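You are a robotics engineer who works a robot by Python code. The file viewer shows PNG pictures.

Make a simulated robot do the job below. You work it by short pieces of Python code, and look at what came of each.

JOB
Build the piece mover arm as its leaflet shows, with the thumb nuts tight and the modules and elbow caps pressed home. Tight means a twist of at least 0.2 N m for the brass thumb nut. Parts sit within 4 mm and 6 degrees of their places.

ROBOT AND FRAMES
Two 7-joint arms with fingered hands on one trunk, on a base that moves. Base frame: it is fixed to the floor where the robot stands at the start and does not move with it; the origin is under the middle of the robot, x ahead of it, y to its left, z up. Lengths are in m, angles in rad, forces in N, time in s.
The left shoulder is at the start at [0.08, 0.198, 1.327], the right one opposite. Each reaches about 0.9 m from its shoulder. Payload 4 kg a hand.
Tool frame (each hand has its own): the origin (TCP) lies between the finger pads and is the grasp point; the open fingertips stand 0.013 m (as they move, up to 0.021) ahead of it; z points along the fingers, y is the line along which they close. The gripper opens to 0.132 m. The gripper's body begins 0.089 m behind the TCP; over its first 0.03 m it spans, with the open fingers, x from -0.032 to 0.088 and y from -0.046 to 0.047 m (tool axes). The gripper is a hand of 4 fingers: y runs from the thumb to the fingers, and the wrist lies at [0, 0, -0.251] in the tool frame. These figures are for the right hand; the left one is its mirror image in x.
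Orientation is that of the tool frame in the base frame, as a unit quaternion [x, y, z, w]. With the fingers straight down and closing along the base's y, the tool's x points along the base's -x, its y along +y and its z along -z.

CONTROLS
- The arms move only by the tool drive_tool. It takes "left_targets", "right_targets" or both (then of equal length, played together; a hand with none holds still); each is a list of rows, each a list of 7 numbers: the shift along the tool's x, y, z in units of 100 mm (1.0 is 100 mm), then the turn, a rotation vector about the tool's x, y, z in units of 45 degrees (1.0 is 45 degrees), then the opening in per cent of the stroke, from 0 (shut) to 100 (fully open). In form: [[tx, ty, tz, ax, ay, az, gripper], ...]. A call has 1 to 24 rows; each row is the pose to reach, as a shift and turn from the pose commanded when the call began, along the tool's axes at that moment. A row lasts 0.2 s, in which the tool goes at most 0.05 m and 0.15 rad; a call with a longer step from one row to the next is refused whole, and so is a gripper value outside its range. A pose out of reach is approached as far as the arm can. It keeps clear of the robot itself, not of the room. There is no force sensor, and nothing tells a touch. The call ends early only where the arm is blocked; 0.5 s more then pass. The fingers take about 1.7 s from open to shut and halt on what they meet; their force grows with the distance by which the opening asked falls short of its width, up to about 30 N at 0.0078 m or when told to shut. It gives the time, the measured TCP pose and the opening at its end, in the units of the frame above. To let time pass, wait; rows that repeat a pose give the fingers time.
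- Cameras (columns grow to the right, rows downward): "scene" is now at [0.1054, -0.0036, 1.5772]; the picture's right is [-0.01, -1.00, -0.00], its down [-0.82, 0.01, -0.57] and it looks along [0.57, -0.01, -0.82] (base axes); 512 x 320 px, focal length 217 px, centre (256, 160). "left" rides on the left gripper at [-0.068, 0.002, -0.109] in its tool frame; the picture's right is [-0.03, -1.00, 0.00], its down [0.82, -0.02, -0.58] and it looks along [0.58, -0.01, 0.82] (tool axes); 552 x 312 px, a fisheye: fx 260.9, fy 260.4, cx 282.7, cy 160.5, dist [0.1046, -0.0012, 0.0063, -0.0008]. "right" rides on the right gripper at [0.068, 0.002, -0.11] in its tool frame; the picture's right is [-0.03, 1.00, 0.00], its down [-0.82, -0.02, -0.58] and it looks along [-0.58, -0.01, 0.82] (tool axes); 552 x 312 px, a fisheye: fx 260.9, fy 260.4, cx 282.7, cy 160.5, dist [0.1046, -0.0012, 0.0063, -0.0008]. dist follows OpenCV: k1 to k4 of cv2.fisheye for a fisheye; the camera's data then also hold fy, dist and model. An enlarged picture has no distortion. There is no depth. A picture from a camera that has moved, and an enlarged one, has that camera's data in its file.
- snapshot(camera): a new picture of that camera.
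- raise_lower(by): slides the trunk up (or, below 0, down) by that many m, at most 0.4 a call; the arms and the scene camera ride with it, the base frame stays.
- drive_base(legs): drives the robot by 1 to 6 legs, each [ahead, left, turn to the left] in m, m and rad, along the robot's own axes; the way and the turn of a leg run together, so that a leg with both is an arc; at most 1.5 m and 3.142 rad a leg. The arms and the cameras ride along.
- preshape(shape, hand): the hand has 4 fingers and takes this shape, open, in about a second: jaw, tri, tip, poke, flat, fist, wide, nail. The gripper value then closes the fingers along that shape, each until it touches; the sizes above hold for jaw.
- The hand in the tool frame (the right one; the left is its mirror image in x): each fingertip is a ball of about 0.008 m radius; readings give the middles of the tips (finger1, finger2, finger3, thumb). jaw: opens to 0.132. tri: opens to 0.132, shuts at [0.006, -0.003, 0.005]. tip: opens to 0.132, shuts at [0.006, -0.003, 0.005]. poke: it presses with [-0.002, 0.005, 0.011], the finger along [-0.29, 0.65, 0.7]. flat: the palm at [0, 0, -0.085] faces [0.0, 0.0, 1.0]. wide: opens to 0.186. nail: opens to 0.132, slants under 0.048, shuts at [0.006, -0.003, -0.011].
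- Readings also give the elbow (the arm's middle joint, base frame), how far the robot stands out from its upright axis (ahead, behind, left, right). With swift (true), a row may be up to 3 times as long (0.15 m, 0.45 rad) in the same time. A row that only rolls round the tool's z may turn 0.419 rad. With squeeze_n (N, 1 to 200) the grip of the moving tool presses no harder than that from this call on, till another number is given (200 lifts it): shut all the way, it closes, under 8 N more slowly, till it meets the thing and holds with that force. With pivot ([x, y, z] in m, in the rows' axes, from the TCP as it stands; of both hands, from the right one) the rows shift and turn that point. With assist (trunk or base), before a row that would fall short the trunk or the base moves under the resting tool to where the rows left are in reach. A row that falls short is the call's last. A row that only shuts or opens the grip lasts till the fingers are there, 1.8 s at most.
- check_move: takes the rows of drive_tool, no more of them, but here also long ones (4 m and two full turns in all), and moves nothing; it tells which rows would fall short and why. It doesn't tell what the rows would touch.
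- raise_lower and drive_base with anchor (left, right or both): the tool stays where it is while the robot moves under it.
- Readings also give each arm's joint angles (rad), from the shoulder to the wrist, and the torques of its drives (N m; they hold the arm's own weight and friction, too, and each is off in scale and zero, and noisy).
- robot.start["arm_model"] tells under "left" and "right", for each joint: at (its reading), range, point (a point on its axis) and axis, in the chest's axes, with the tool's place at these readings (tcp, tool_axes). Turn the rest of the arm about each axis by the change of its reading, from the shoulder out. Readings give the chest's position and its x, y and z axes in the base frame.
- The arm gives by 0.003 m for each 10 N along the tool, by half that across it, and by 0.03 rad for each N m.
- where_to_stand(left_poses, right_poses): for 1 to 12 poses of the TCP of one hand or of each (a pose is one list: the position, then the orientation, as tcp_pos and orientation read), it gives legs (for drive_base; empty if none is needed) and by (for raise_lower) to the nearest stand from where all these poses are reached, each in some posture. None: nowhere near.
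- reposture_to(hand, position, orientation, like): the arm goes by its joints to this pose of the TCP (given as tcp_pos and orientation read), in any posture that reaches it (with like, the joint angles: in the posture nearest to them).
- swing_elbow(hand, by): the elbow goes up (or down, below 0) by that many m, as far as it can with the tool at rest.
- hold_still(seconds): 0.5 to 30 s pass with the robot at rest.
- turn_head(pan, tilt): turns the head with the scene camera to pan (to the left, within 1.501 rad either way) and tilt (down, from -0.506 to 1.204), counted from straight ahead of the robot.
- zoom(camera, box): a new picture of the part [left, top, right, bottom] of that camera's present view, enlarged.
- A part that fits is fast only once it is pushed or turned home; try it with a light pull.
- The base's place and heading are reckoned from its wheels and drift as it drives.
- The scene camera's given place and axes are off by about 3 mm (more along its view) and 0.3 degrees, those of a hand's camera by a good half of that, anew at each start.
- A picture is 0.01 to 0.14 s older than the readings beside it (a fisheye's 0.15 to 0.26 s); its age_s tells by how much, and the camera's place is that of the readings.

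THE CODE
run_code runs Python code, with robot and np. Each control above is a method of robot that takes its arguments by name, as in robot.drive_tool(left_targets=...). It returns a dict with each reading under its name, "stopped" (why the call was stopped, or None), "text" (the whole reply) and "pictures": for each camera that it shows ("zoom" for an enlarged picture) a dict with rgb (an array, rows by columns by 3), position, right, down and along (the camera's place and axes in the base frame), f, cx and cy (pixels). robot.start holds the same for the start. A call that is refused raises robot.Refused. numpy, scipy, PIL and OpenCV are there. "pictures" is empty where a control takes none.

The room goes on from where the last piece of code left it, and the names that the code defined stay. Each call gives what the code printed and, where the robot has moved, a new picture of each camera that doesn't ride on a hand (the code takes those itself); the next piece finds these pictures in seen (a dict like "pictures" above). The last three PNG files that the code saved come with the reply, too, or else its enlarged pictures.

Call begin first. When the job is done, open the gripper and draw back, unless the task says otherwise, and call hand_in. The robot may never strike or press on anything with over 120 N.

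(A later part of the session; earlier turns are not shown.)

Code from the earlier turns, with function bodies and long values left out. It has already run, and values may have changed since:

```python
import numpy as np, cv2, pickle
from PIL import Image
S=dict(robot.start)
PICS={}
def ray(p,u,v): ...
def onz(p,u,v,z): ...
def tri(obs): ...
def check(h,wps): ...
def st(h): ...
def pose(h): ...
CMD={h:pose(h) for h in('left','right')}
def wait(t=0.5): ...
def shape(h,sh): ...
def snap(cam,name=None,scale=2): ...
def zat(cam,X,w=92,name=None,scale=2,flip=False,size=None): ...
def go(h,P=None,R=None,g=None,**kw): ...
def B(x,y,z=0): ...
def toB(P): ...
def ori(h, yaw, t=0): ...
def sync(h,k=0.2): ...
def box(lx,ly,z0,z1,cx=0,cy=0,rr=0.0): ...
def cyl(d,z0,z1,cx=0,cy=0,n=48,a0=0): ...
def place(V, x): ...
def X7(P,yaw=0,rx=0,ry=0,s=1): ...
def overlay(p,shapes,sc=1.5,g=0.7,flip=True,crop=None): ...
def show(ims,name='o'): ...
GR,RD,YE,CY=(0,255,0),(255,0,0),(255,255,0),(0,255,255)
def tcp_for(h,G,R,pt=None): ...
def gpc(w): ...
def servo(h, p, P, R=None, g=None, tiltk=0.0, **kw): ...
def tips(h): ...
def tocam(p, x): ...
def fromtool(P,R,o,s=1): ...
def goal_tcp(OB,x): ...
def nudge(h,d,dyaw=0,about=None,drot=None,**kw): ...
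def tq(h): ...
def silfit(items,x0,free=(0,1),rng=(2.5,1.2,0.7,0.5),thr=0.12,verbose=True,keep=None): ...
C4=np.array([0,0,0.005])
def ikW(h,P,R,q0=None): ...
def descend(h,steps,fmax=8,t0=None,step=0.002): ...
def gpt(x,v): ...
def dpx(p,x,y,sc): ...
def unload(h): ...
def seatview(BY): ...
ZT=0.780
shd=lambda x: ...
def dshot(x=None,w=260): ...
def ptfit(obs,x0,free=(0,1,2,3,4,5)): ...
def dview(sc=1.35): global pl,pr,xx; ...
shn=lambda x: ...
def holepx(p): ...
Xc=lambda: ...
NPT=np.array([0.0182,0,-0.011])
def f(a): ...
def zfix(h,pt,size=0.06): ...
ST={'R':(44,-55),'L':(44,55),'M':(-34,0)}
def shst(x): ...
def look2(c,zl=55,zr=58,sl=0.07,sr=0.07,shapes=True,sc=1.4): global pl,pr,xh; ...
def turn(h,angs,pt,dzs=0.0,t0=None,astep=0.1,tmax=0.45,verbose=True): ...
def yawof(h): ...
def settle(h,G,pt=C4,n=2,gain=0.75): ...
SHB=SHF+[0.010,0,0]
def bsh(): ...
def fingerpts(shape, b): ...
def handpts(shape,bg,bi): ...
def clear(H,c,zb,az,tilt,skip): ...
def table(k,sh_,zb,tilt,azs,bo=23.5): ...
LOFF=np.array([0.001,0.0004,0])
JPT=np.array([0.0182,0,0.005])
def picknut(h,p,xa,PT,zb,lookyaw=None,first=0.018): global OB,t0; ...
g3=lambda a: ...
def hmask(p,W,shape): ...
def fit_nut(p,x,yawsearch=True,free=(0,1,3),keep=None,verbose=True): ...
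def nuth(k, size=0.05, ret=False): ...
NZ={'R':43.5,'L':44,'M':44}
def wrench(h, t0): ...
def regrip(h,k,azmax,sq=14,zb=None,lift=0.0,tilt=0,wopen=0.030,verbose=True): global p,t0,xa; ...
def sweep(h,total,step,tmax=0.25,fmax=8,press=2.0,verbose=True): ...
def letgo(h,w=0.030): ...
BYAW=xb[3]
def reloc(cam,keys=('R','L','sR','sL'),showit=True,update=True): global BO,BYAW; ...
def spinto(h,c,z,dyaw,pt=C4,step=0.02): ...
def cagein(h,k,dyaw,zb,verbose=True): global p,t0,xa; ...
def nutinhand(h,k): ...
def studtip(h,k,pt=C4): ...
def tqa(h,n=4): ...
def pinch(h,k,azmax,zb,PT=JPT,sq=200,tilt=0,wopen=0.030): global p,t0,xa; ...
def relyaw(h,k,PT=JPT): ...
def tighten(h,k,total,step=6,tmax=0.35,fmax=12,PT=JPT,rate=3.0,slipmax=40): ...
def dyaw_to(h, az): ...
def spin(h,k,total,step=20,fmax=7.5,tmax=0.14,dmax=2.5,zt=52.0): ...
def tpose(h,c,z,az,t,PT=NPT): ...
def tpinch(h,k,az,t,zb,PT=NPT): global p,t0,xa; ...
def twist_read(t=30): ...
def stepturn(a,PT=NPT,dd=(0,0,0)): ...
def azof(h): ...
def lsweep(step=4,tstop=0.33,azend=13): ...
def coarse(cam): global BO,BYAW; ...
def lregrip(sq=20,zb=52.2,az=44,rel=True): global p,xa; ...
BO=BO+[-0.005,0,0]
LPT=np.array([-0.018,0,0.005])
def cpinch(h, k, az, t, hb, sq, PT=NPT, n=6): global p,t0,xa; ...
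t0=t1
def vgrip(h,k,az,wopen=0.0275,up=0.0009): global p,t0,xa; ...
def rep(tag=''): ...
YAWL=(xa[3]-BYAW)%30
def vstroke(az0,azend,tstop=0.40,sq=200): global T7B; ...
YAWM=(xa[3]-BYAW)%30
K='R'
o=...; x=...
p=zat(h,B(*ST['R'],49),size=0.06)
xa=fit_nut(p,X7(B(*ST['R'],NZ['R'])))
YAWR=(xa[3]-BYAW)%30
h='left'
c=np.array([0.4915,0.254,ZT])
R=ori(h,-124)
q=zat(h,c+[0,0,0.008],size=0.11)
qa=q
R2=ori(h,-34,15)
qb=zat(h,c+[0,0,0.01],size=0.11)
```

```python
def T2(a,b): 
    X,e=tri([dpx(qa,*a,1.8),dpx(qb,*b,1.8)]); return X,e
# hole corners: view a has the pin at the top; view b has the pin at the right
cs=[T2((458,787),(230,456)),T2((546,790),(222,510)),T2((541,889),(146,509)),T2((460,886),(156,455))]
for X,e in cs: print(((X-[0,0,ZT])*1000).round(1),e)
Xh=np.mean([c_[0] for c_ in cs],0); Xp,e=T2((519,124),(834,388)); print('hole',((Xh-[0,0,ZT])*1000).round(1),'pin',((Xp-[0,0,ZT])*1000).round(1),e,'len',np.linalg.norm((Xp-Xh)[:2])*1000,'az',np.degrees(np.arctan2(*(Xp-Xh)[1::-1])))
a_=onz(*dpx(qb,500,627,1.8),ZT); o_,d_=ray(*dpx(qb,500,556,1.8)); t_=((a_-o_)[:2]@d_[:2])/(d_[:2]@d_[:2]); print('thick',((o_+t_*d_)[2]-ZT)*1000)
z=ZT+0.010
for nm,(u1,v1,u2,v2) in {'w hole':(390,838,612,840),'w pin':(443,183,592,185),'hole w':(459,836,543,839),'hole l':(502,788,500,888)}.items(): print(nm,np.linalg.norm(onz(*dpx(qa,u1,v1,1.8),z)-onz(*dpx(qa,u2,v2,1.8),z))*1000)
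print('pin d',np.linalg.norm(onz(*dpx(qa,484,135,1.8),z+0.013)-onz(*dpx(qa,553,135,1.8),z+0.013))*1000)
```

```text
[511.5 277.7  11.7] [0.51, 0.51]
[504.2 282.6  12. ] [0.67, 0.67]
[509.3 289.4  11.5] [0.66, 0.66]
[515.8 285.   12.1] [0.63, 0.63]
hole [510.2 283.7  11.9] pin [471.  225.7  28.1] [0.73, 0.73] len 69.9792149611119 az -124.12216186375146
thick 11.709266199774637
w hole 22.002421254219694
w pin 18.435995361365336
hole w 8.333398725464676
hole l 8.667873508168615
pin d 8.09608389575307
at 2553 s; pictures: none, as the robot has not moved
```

```python
CRK=np.vstack([cyl(22,0,12,0,0,n=36),cyl(18,0,12,70,0,n=36)]); CRT=np.vstack([cyl(22,12,12.01,0,0,n=36),cyl(18,12,12.01,70,0,n=36)])
CRH=box(8.4,8.4,12,12.01); CRHB=box(8.4,8.4,0,0.01); CRP=cyl(8,12,27.5,70,0,n=24)
shc=lambda x:[(place(CRK,x),GR),(place(CRH,x),RD),(place(CRHB,x),YE),(place(CRP,x),CY)]
xc=X7([Xh[0],Xh[1],ZT],-124.1)
nudge(h,[0,0,0.02]); shape(h,'jaw'); go(h,g=gpc(0.034))
R=ori(h,xc[3]); go(h,tcp_for(h,gpt(xc,[48,0,9.7])+[0,0,0.04],R,C4),R,step=0.02,astep=0.12); wait(0.8); sync(h,0.3); st(h)
Rt=ori(h,135+BYAW); xt=X7(B(0,30,42),135+BYAW)
print(check(h,[(pose(h)[0]+[0,0,0.06],R),(tcp_for(h,gpt(xt,[48,0,9.7])+[0,0,0.05],ori(h,-170),C4),ori(h,-170)),(tcp_for(h,gpt(xt,[48,0,9.7])+[0,0,0.05],Rt,C4),Rt),(tcp_for(h,gpt(xt,[48,0,9.7]),Rt,C4),Rt)]))
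print(ikW(h,tcp_for(h,gpt(xt,[48,0,9.7]),Rt,C4),Rt))
p=zat(h,gpt(xc,[30,0,10]),size=0.11); xc=silfit([(p,CRK,'dark')],xc,(0,1,3),rng=(1.5,0.8,0.5))
show([overlay(p,shc(xc),sc=1.6)],'o')
```

```text
left t=2560.3 [0.4828 0.2444 0.8349] z [ 0.0004 -0.0063 -1.    ] yaw 55.9 w 0.0335 q [ 0.134 -0.398  0.852  1.4    2.269  2.353 -1.602]
every row is in reach
left fingertips at the last pose, as now bent (base frame): [[0.643, 0.1, 0.839], [0.611, 0.117, 0.839], [0.588, 0.072, 0.839], [0.62, 0.056, 0.839]]
(array([-0.3769, -0.5295,  1.0624,  1.2866,  2.3019,  2.296 , -2.7027]), np.float64(6.734286579612375e-06))
fit [510.1 283.  780. ] ang [-124.1    0.     0. ] s 1.000 d [-0.1 -0.7  0. ] n 235/281 med 0.03
at 2560 s; pictures: scene, o.png
```

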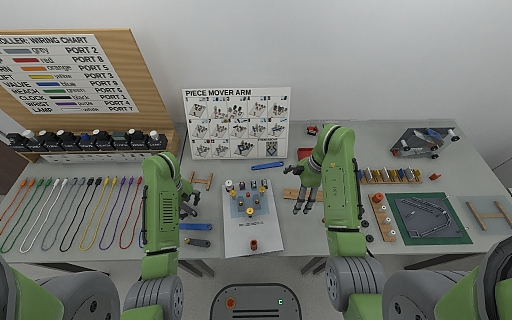

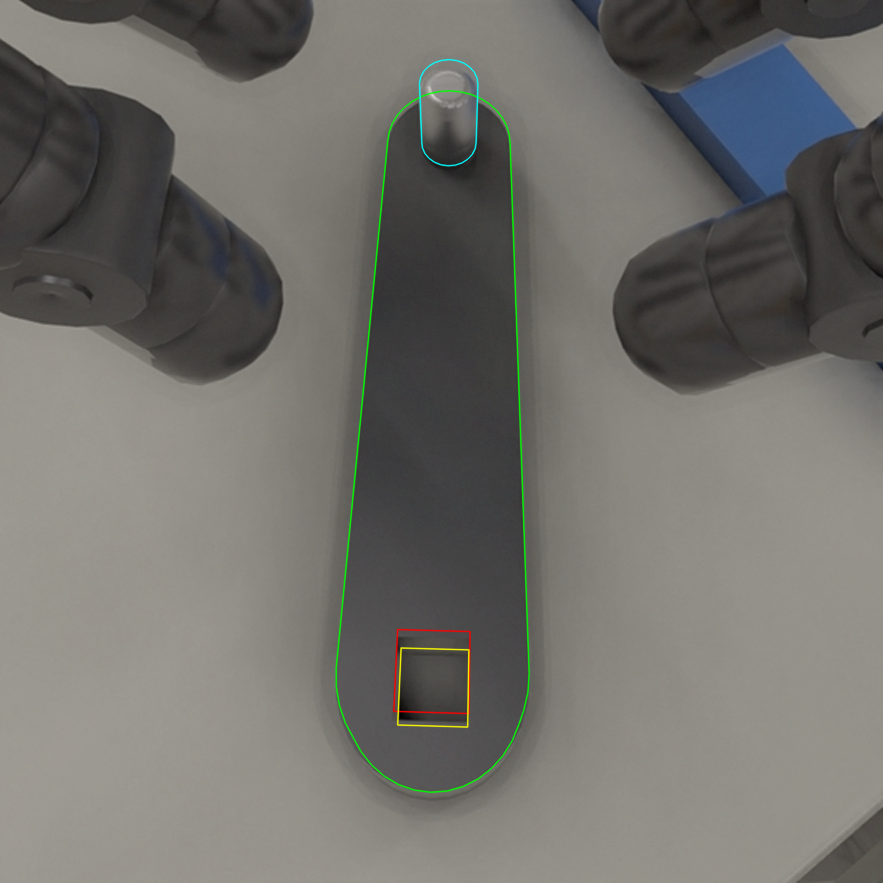

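```python
import inspect
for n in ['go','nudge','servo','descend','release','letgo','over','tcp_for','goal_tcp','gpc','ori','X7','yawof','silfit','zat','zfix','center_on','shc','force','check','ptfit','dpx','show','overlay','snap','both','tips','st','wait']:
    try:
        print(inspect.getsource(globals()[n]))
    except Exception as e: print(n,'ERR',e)
print(C4,JPT,LPT,NPT,BO,BYAW,LOFF)
print(xc)
st()
```

```text
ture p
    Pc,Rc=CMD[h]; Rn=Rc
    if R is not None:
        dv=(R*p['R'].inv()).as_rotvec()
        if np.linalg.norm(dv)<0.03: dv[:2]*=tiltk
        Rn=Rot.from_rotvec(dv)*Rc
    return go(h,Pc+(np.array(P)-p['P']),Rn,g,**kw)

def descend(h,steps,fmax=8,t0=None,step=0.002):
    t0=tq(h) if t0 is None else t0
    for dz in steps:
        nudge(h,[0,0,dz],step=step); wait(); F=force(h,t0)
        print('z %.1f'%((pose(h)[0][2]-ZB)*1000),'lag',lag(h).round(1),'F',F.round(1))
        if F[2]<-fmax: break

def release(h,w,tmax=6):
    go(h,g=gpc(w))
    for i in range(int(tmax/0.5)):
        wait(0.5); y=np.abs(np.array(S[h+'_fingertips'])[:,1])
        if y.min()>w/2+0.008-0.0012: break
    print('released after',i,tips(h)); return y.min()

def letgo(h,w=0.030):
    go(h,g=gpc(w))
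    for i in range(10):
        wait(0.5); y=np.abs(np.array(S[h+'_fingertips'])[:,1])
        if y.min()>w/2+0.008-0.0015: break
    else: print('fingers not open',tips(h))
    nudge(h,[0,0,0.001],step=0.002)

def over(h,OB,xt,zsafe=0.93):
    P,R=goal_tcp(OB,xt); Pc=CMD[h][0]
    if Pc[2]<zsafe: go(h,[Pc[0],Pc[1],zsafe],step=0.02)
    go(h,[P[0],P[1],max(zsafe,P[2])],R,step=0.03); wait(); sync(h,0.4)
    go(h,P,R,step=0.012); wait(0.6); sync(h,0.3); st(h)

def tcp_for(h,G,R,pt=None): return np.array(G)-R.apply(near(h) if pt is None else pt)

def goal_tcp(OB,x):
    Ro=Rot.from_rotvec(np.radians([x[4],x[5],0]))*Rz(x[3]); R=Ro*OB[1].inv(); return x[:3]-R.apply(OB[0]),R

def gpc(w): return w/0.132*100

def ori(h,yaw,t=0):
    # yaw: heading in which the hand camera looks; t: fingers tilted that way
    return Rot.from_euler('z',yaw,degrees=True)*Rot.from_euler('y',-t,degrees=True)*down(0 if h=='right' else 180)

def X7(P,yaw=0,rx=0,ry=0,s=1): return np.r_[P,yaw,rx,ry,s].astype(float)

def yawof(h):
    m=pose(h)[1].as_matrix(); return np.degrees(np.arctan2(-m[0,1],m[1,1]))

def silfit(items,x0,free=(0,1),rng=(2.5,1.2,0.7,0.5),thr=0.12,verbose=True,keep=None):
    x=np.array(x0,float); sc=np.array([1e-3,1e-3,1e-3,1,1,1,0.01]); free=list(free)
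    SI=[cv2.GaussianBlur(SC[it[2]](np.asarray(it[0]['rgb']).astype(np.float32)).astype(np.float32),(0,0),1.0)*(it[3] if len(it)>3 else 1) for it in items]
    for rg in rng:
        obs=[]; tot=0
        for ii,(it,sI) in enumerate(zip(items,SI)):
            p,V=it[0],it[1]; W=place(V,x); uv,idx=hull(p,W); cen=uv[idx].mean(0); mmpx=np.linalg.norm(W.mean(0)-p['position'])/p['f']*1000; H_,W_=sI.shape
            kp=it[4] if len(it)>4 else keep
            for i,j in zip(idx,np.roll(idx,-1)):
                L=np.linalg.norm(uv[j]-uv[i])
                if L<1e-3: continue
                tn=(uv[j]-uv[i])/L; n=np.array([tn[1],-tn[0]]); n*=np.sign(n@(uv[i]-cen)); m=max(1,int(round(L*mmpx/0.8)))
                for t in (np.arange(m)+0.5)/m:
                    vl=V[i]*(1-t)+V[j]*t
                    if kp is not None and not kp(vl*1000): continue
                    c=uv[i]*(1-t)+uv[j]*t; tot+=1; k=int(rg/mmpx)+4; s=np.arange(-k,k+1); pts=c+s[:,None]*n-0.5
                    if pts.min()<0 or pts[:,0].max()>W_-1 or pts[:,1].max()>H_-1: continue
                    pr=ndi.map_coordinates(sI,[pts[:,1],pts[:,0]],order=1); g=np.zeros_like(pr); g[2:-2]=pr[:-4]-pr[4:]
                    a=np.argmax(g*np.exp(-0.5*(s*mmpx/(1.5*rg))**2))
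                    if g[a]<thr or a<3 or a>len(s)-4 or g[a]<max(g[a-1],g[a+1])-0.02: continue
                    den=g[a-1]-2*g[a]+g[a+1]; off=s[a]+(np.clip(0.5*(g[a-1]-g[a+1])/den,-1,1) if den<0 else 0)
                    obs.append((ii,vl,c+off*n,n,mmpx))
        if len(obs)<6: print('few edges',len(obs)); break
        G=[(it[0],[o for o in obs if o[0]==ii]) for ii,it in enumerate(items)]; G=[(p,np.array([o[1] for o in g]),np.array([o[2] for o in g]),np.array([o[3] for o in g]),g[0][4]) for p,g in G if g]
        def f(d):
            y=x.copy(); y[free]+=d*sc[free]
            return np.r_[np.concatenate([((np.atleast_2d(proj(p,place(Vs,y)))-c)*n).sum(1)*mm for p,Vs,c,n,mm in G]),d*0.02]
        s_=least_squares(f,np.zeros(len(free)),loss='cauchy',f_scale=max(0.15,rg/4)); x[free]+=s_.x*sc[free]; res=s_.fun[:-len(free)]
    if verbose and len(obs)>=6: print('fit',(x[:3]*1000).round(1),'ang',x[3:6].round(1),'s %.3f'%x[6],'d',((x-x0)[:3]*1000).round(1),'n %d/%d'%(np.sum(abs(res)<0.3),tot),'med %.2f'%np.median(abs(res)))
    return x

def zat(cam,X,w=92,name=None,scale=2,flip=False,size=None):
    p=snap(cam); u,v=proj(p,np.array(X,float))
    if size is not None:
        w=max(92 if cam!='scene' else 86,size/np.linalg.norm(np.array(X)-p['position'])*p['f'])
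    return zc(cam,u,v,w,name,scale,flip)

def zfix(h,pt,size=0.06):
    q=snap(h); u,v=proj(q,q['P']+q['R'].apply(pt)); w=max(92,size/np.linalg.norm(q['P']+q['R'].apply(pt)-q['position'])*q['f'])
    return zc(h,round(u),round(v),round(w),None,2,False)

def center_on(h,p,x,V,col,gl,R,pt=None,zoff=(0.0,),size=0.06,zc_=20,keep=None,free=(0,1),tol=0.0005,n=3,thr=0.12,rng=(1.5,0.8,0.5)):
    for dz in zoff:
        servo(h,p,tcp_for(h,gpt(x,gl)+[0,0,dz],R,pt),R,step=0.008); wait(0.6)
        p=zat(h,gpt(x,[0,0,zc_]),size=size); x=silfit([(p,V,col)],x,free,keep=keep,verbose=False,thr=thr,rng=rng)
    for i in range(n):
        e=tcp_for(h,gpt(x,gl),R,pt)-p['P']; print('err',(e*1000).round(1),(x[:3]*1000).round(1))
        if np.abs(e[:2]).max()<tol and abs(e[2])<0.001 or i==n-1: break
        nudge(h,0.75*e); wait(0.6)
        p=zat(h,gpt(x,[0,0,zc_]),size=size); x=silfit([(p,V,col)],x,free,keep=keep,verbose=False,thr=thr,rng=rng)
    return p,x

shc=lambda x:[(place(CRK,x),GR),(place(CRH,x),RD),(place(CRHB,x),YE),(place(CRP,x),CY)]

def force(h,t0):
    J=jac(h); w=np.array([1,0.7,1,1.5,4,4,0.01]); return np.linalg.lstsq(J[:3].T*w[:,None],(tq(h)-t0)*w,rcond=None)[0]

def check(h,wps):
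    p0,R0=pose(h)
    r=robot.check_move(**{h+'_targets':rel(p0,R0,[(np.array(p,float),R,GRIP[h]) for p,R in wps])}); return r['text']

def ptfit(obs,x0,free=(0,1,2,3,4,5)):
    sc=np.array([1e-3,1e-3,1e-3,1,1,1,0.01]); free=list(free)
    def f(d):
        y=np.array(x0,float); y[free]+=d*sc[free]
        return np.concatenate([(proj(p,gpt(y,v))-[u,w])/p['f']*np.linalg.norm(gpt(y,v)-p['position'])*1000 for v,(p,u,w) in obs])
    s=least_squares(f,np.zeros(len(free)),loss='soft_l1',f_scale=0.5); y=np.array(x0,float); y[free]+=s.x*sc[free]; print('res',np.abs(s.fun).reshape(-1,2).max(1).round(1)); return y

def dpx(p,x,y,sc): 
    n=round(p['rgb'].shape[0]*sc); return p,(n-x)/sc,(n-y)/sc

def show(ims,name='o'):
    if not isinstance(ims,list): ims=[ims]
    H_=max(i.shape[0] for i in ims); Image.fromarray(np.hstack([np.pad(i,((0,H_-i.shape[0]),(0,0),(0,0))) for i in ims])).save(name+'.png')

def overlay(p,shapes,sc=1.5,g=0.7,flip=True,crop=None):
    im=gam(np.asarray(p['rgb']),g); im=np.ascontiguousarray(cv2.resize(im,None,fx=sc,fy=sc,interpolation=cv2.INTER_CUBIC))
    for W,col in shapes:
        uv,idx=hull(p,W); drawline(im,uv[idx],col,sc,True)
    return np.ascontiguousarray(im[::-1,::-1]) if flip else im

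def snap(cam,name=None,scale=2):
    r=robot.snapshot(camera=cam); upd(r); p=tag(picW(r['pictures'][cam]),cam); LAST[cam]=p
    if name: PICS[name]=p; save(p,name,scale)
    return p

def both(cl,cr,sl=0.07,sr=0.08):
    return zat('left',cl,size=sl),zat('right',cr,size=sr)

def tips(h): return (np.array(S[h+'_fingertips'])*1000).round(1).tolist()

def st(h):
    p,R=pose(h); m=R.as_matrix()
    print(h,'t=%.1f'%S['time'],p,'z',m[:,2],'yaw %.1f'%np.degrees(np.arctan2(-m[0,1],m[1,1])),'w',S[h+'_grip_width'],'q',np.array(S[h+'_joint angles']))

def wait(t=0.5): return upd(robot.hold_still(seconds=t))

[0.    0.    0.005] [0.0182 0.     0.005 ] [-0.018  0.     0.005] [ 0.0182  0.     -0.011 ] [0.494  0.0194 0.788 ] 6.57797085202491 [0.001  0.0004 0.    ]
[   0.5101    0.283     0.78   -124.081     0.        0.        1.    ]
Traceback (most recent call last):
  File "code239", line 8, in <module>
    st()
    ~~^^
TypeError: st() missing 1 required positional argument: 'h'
at 2560 s; pictures: none, as the robot has not moved
```

```python
st('left'); st('right')
print(CRK.min(0),CRK.max(0),CRP.min(0),CRP.max(0),CRH,CRHB)
p=zat('left',gpt(xc,[35,0,10]),size=0.11)
show(overlay(p,shc(xc),1.5),'o')
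s=snap('scene','sc')
```

```text
left t=2560.3 [0.4828 0.2444 0.8349] z [ 0.0004 -0.0063 -1.    ] yaw 55.9 w 0.0335 q [ 0.134 -0.398  0.852  1.4    2.269  2.353 -1.602]
right t=2560.3 [ 0.5007 -0.1388  0.9156] z [-0.0305  0.2607 -0.9649] yaw 96.6 w 0.1321 q [ 0.028 -0.464  1.248  1.155  2.386  2.573 -1.077]
[-0.011 -0.011  0.   ] [0.079 0.011 0.012] [ 0.066 -0.004  0.012] [0.074  0.004  0.0275] [[ 0.0042  0.0042  0.012 ]
 [-0.0042  0.0042  0.012 ]
 [-0.0042 -0.0042  0.012 ]
 [ 0.0042 -0.0042  0.012 ]
 [ 0.0042  0.0042  0.012 ]
 [-0.0042  0.0042  0.012 ]
 [-0.0042 -0.0042  0.012 ]
 [ 0.0042 -0.0042  0.012 ]] [[ 0.0042  0.0042  0.    ]
 [-0.0042  0.0042  0.    ]
 [-0.0042 -0.0042  0.    ]
 [ 0.0042 -0.0042  0.    ]
 [ 0.0042  0.0042  0.    ]
 [-0.0042  0.0042  0.    ]
 [-0.0042 -0.0042  0.    ]
 [ 0.0042 -0.0042  0.    ]]
at 2560 s; pictures: o.png, sc.png
```

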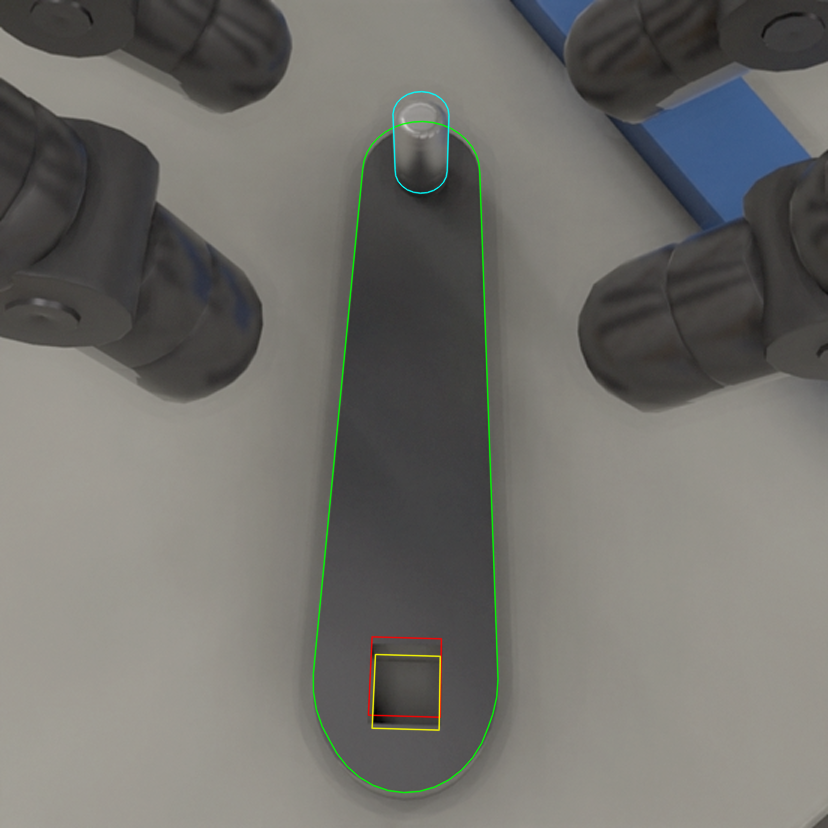

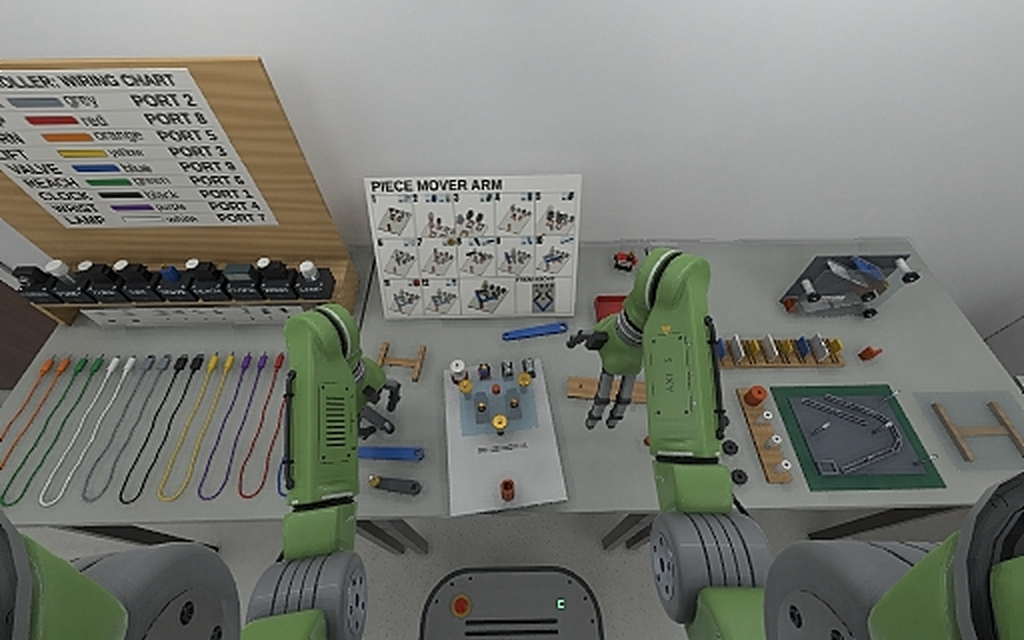

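```python
a=robot.zoom(camera='scene',box=[184,104,294,162]); im=np.asarray(a['pictures']['zoom']['rgb']); print(im.shape)
Image.fromarray(cv2.resize(im,None,fx=2.5,fy=2.5,interpolation=cv2.INTER_CUBIC)).save('leaf.png')
import os
print([f for f in os.listdir('.') if f.endswith('.png')]); print(list(PICS.keys()))
```

```text
(320, 512, 3)
['a1.png', 'r_poke.png', 's0.png', 'r1.png', 'r.png', 'a3.png', 'r_tri.png', 'a2.png', 'leaf.png', 'ob.png', 'oa.png', 'r_tip.png', 'r_nail15.png', 's.png', 'sc.png', 'zf.png', 'n.png', 'oc.png', 'l0.png', 'l.png', 'z.png', 'zr.png', 'o2.png', 'r2.png', 'r_tip0.png', 'r0.png', 'zl.png', 'o.png']
['l0', 'r0', 's0', 'zl', 'zr', 'zf', 'r1', 'a1', 'a2', 'a3', 'r2', 'r_tri', 'r_tip', 'r_nail15', 'r_poke', 'r_tip0', 'z', 'r', 'l', 'sc', 's']
at 2560 s; pictures: leaf.png
```

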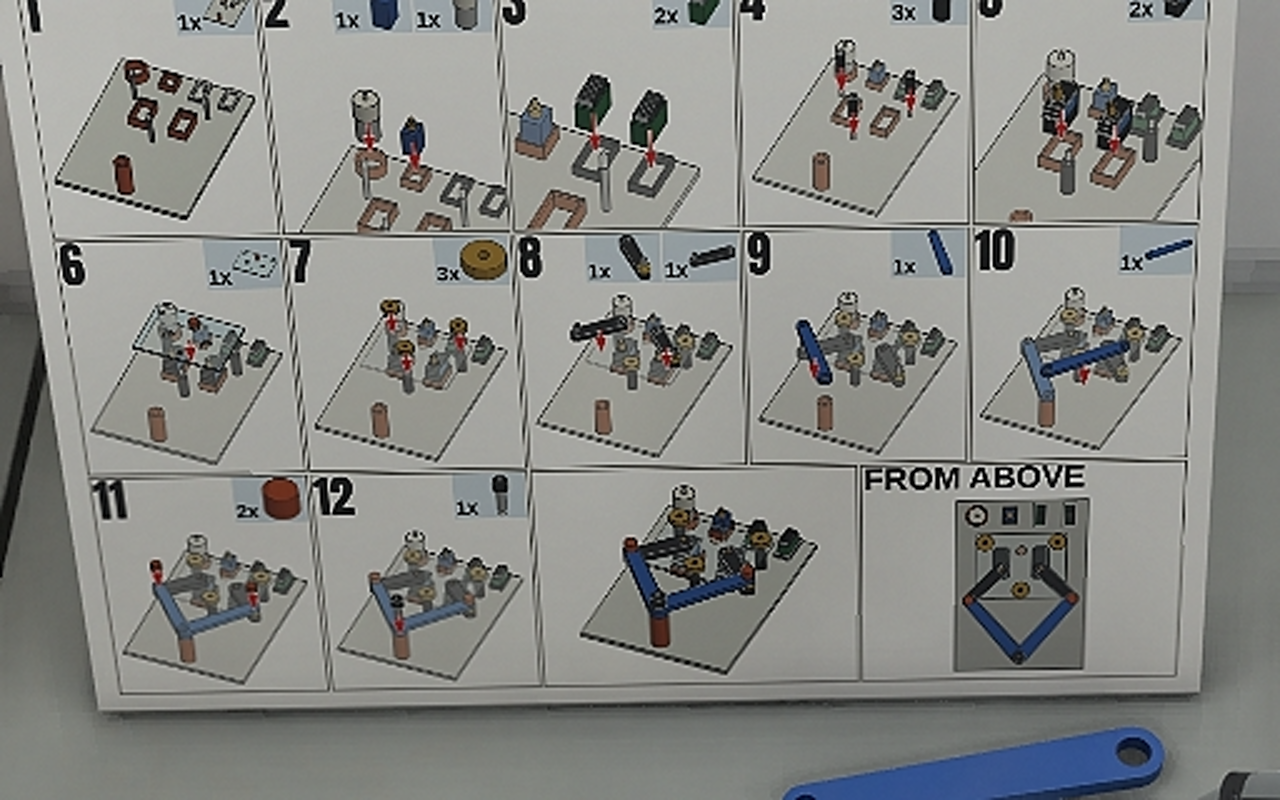

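```python
h='left'
R=ori(h,xc[3],0); gl=[48,0,9.7]
print(R.as_matrix().round(2), pose(h)[1].as_matrix().round(2))
servo(h,p,tcp_for(h,gpt(xc,gl)+[0,0,0.015],R,C4),R,step=0.008); wait(0.6)
p=zat(h,gpt(xc,[35,0,10]),size=0.11); xc=silfit([(p,CRK,'dark')],xc,(0,1,3),keep=lambda v:v[0]<24 or (v[0]>42 and v[0]<52))
e=tcp_for(h,gpt(xc,gl),R,C4)-p['P']; print('err',(e*1000).round(1))
show(overlay(p,shc(xc),1.5),'o'); st(h); print(tips(h))
```

```text
[[-0.56 -0.83  0.  ]
 [-0.83  0.56  0.  ]
 [-0.    0.   -1.  ]] [[-0.56 -0.83  0.  ]
 [-0.83  0.56 -0.01]
 [ 0.   -0.   -1.  ]]
fit [510.3 283.7 780. ] ang [-124.    0.    0.] s 1.000 d [0.2 0.7 0. ] n 111/147 med 0.08
err [  0.1   0.9 -15.5]
left t=2562.1 [0.4838 0.2428 0.8106] z [ 0.0004 -0.0063 -1.    ] yaw 55.9 w 0.0335 q [ 0.127 -0.367  0.771  1.393  2.337  2.253 -1.529]
[[-17.6, 24.8, 4.3], [17.6, 25.2, 4.3], [17.8, -24.5, 5.2], [-18.9, -25.6, 4.7]]
at 2562 s; pictures: scene, o.png
```

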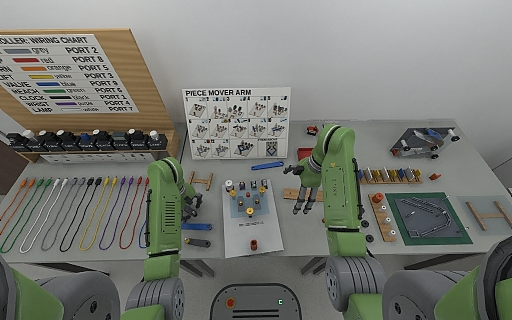

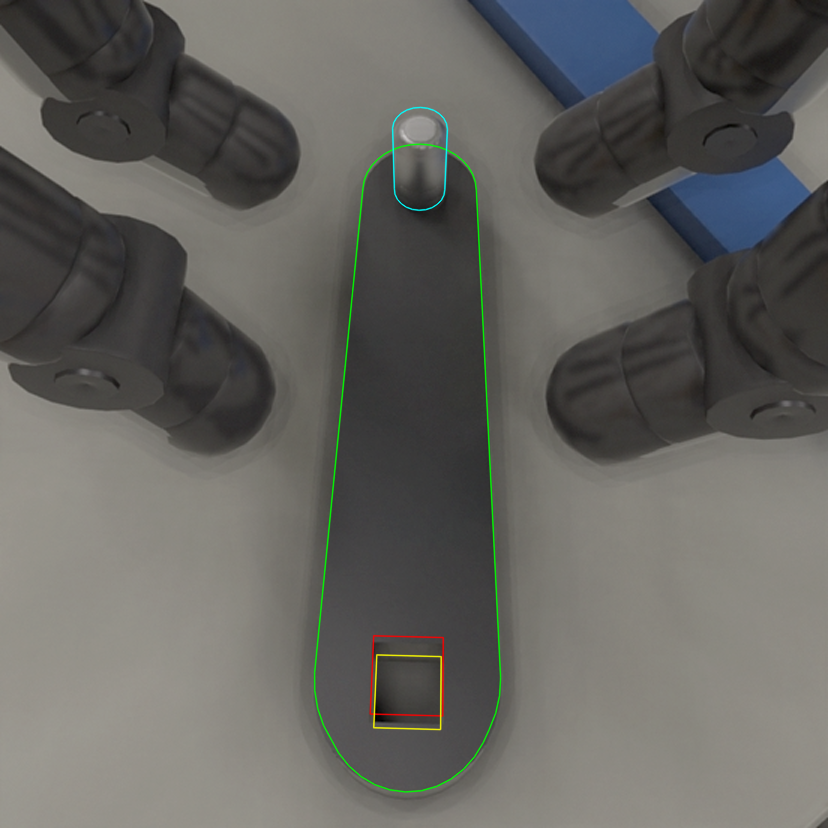

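```python
nudge(h,[0.0001,0.0007,-0.011],step=0.004); wait(); t0=tq(h)
descend(h,[-0.002,-0.0015,-0.001],fmax=3,t0=t0)
p=zat(h,gpt(xc,[35,0,10]),size=0.11); xc=silfit([(p,CRK,'dark')],xc,(0,1,3),keep=lambda v:v[0]<16 or (v[0]>42 and v[0]<52))
e=tcp_for(h,gpt(xc,gl),R,C4)-p['P']; print('err',(e*1000).round(1))
show(overlay(p,shc(xc),1.5),'o'); st(h); print(tips(h))
```

```text
z 8.6 lag [ 0.1  0.6 -0.1] F [ 0.3  0.1 -0.5]
z 8.3 lag [ 1.4 -0.2  1.1] F [-0.2  0.1  0.3]
z 7.0 lag [-1.  -1.   0.8] F [-0.4  0.2  0.4]
fit [509.9 282.8 780. ] ang [-124.    0.    0.] s 1.000 d [-0.4 -0.9  0. ] n 97/124 med 0.05
err [-0.2  0.2  0.2]
left t=2566.7 [0.4826 0.2425 0.795 ] z [ 0.0004 -0.0063 -1.    ] yaw 55.9 w 0.0335 q [ 0.129 -0.347  0.726  1.381  2.375  2.192 -1.492]
[[-17.6, 24.8, 4.3], [17.6, 25.2, 4.3], [17.8, -24.5, 5.2], [-18.9, -25.6, 4.7]]
at 2567 s; pictures: scene, o.png
```

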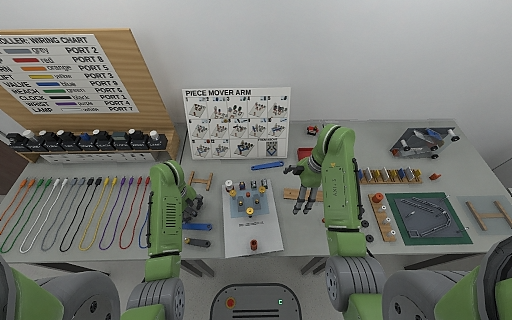

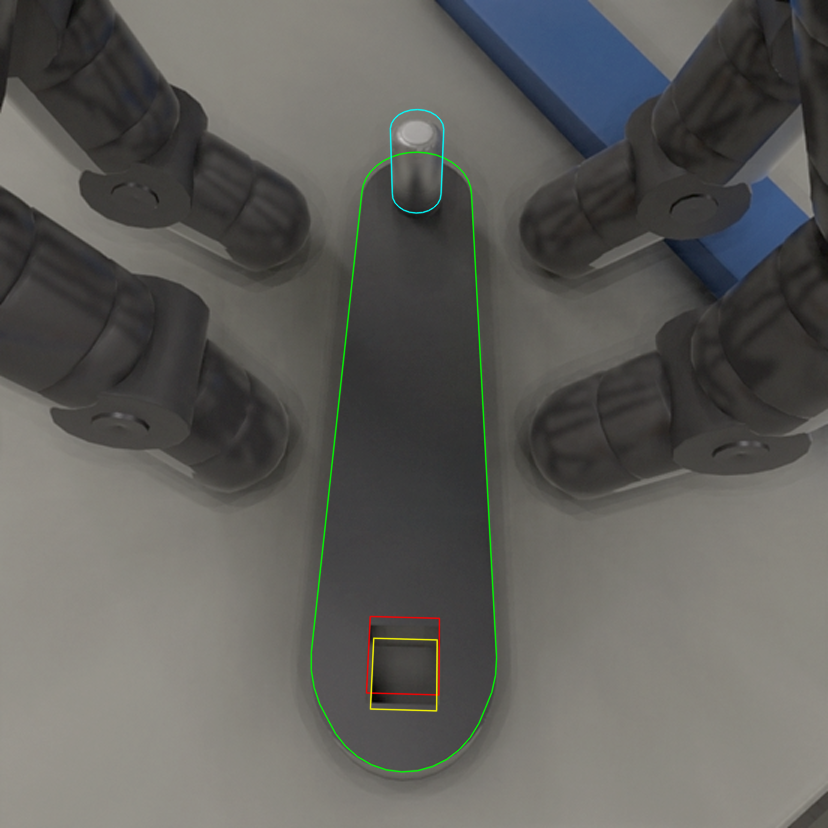

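```python
go(h,g=0,squeeze_n=12); wait(1.5); print(tips(h),S[h+'_grip_width'])
nudge(h,[0,0,0.004],step=0.002); nudge(h,[0,0,0.011],step=0.004); wait(0.6); print(tips(h))
xg=xc.copy(); xg[2]+=0.015
p=zat(h,gpt(xg,[35,0,10]),size=0.11); xg=silfit([(p,CRK,'dark')],xg,(0,1,3),keep=lambda v:v[0]<16 or (v[0]>42 and v[0]<52))
show(overlay(p,shc(xg),1.5),'o'); st(h)
```

```text
[[-18.0, 16.2, 4.1], [18.3, 13.8, 4.8], [18.2, -14.4, 5.0], [-18.6, -11.8, 4.8]] 0.0115
[[-18.0, 16.2, 4.1], [18.3, 13.8, 4.8], [17.8, -14.3, 4.4], [-18.6, -11.8, 4.8]]
fit [507.7 285.9 795. ] ang [-120.8    0.     0. ] s 1.000 d [-2.2  3.1  0. ] n 100/125 med 0.11
left t=2571.6 [0.4834 0.245  0.8092] z [ 0.0004 -0.0063 -1.    ] yaw 55.9 w 0.0115 q [ 0.133 -0.367  0.77   1.391  2.337  2.251 -1.532]
at 2572 s; pictures: scene, o.png
```

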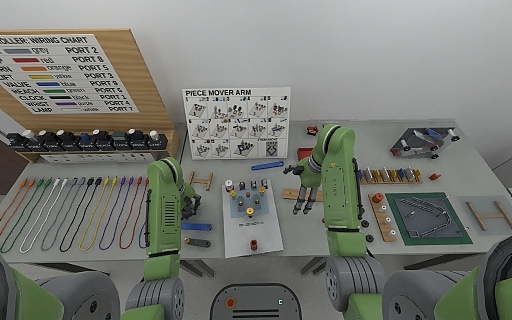

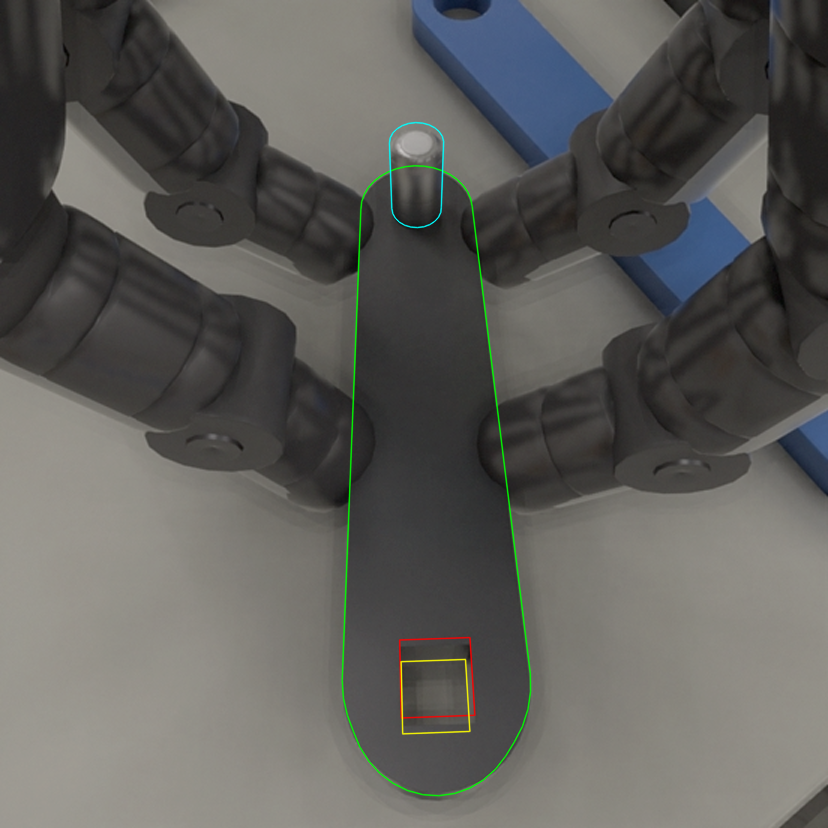

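```python
kp=lambda v:v[0]<16 or (v[0]>42 and v[0]<52) or v[0]>76
y=silfit([(p,CRK,'dark')],xg,(0,1,2,3),keep=kp)
OB=tocam(p,xg)
nudge(h,[0,0,0.03],step=0.008); wait(0.6)
xg=fromtool(*pose(h),OB)
p=zat(h,gpt(xg,[35,0,10]),size=0.11); y=silfit([(p,CRK,'dark')],xg,(0,1,2,3),keep=kp)
q=zat(h,gpt(xg,[0,0,10]),size=0.04)
show([overlay(p,shc(xg),1.5),overlay(q,shc(xg),1.5)],'o'); print(tips(h)); print(OB[0]*1000)
```

```text
fit [508.  286.3 794.6] ang [-120.8    0.     0. ] s 1.000 d [ 0.3  0.4 -0.4] n 114/146 med 0.05
fit [508.3 285.9 825. ] ang [-120.8   -0.    -0. ] s 1.000 d [-0.9  1.  -0.4] n 118/146 med 0.04
[[-18.0, 16.2, 4.1], [18.3, 13.8, 4.8], [17.2, -13.5, 5.0], [-18.6, -11.8, 4.8]]
[-48.3861   3.6319  14.1637]
at 2573 s; pictures: scene, o.png
```

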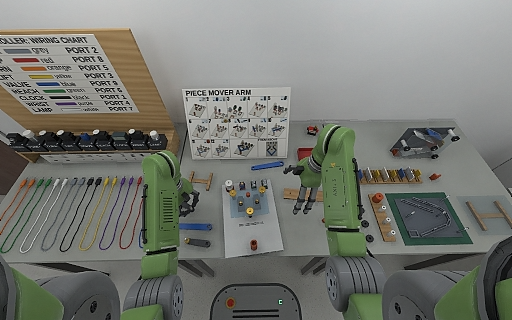

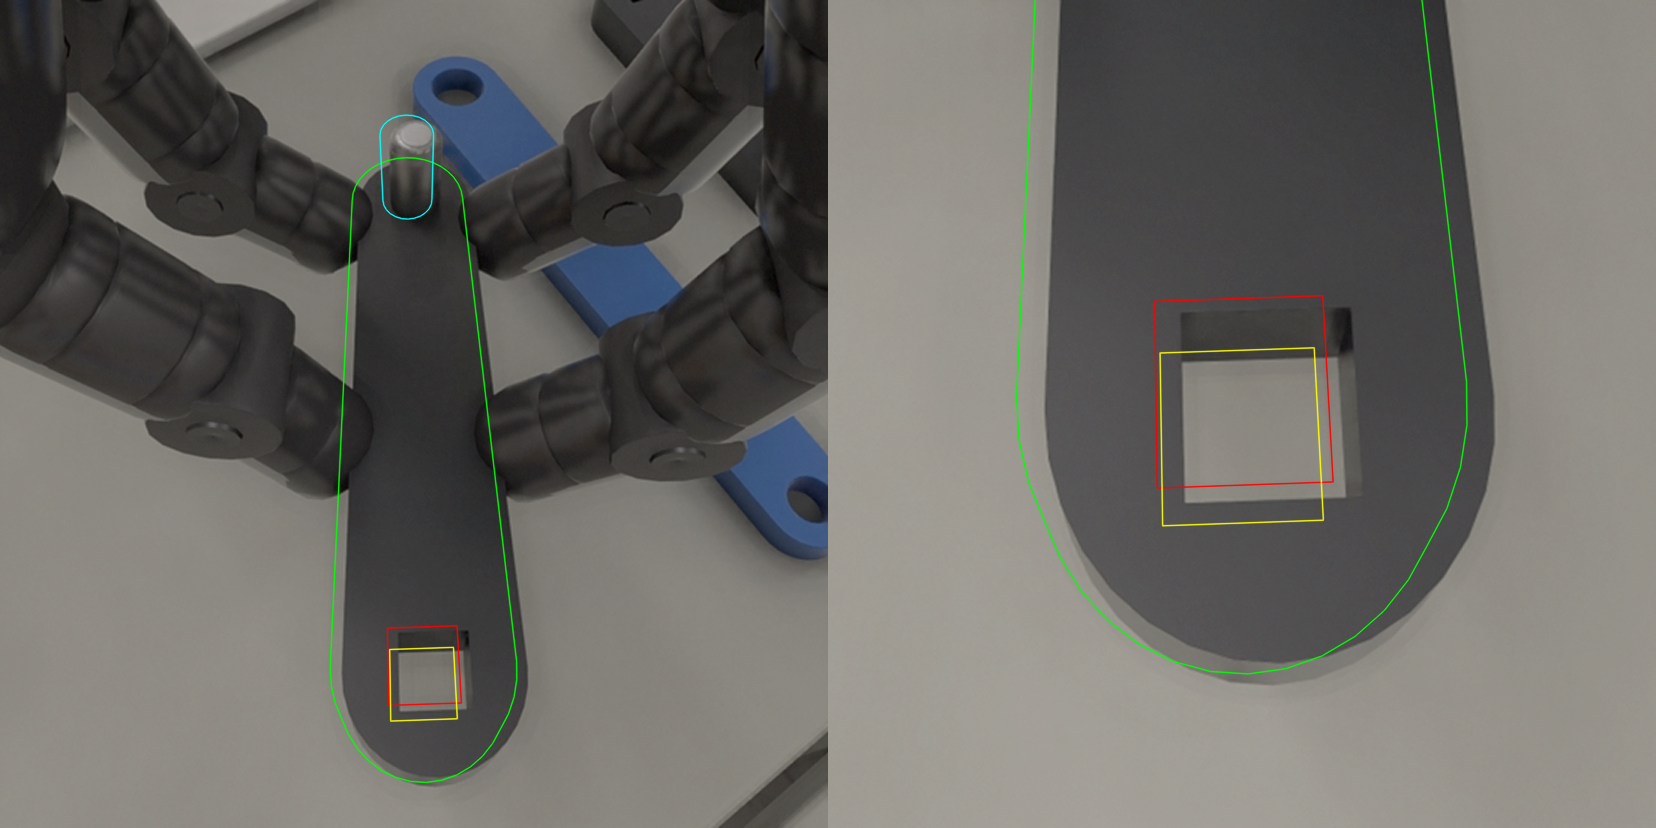

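```python
go(h,g=0,squeeze_n=22); wait(1.5); print(tips(h),S[h+'_grip_width'])
xg=fromtool(*pose(h),OB)
p=zat(h,gpt(xg,[35,0,10]),size=0.11); xg=silfit([(p,CRK,'dark')],xg,(0,1,2,3),keep=kp); OB=tocam(p,xg)
q=zat(h,gpt(xg,[0,0,10]),size=0.04)
show([overlay(p,shc(xg),1.5),overlay(q,shc(xg),1.5)],'o'); print(tips(h)); print(OB[0]*1000, q['rgb'].shape)
```

```text
[[-18.0, 16.2, 4.1], [18.3, 13.8, 4.8], [18.3, -14.6, 4.2], [-18.6, -11.8, 4.8]] 0.0111
fit [507.9 285.6 825. ] ang [-120.6   -0.    -0. ] s 1.000 d [-1.3  0.6 -0.4] n 106/146 med 0.04
[[-18.0, 16.2, 4.1], [18.3, 13.8, 4.8], [18.3, -14.6, 4.2], [-18.6, -11.8, 4.8]]
[-48.3842   3.8544  14.8172] (552, 552, 3)
at 2575 s; pictures: scene, o.png
```

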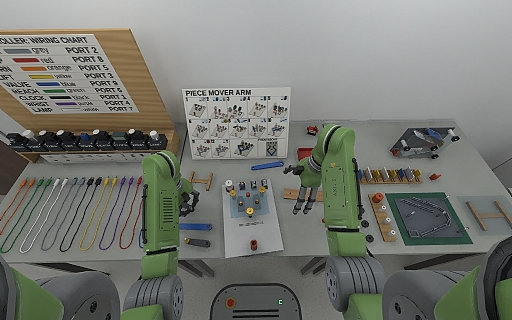

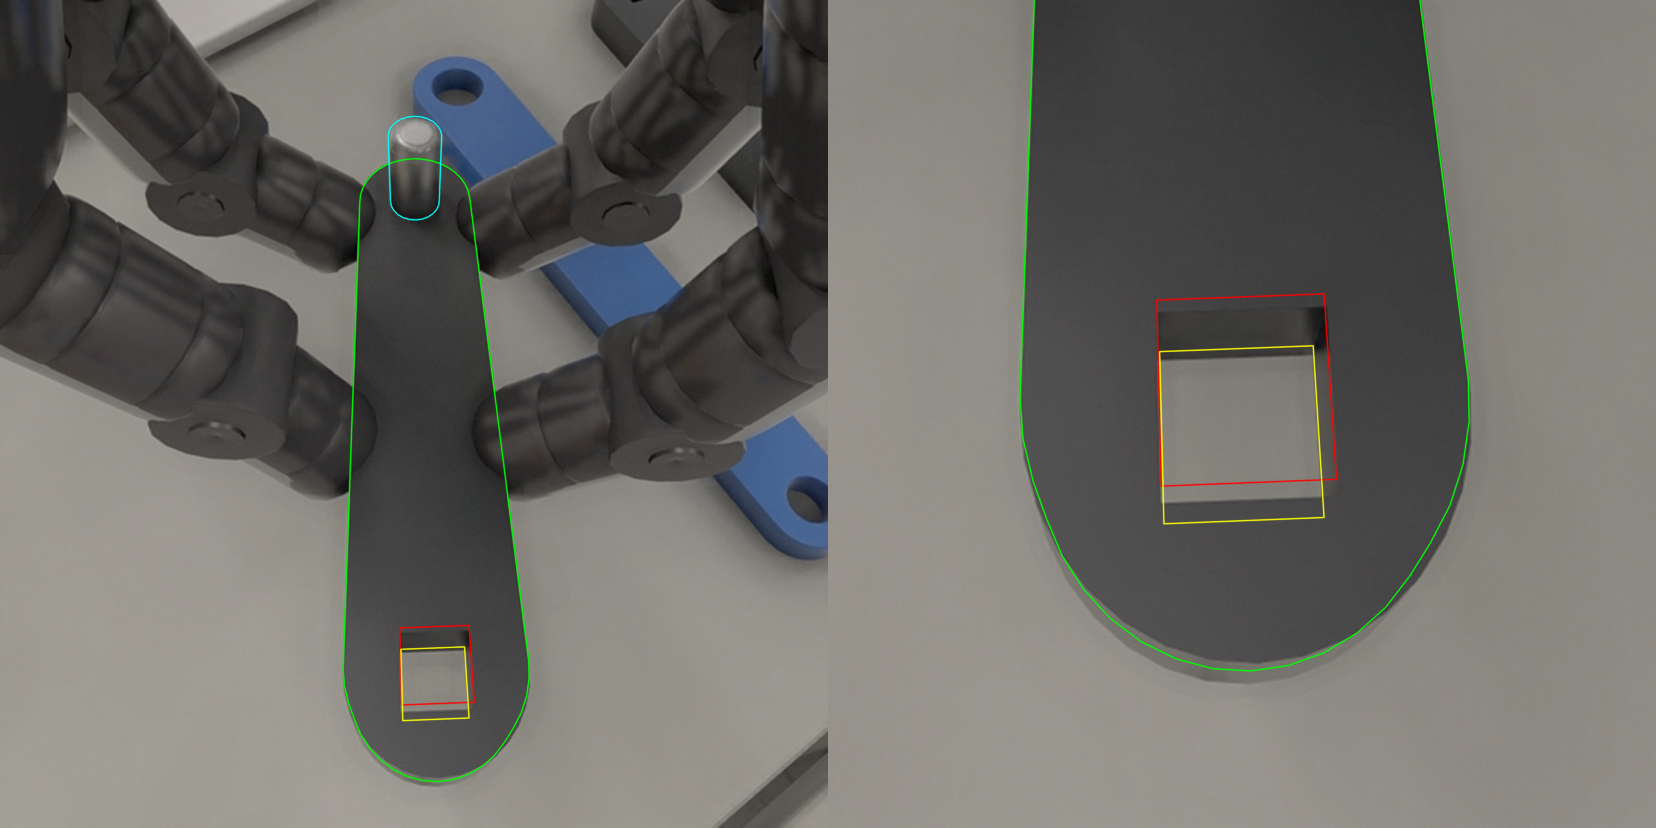

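```python
xh=xg.copy(); xh[:3]=gpt(xg,[-0.7,0,0]); OB=tocam(p,xh); print(OB[0]*1000)
xt=X7(B(0,30,57.2+25),135+BYAW)
P1,R1=goal_tcp(OB,xt); print(P1)
go(h,[CMD[h][0][0],CMD[h][0][1],0.92],step=0.015)
Pm=np.array([0.47,0.17,0.92]); Rm=ori(h,-172,0)
print(check(h,[(Pm,Rm),([P1[0],P1[1],0.92],R1),(P1,R1),(P1-[0,0,0.04],R1)]))
```

```text
[-49.0829   3.8954  14.8137]
[0.4515 0.079  0.8853]
every row is in reach
left fingertips at the last pose, as now bent (base frame): [[0.637, 0.091, 0.838], [0.605, 0.108, 0.839], [0.591, 0.084, 0.84], [0.623, 0.066, 0.838]]
at 2577 s; pictures: scene
```

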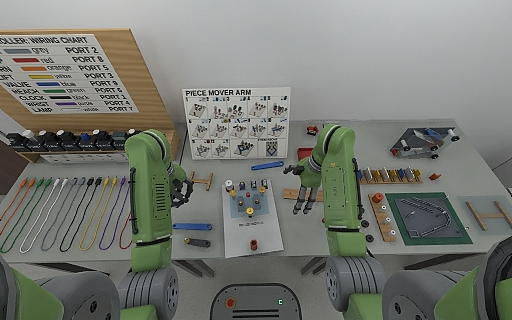

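```python
go(h,Pm,Rm,step=0.02); go(h,[P1[0],P1[1],0.92],R1,step=0.02); wait(); sync(h,0.4)
go(h,P1,R1,step=0.01); wait(0.6); sync(h,0.3); st(h); print(tips(h))
xg=fromtool(*pose(h),OB)
print(SHB.min(0),SHB.max(0))
XB=X7(B(0,0,0),BYAW)
pl=zat(h,B(0,30,57),size=0.07); pr=zat('right',B(0,30,65),size=0.10)
shl=[(place(SHB+[0,0.03,0],XB),CY),(place(SHB+[0,-0.03,0],XB),CY)]
show([overlay(pl,shc(xg)+shl,1.5),overlay(pr,shc(xg)+shl,1.5)],'o')
```

```text
left t=2583.0 [0.4534 0.0799 0.8859] z [-0.0072  0.0035 -1.    ] yaw -41.5 w 0.0111 q [-0.37  -0.654  1.347  1.162  2.255  2.368 -2.813]
[[-18.0, 16.2, 4.1], [18.3, 13.8, 4.8], [18.3, -14.6, 4.2], [-17.0, -12.7, 5.1]]
[-0.0057 -0.0057  0.042 ] [0.0057 0.0057 0.0572]
at 2583 s; pictures: scene, o.png
```

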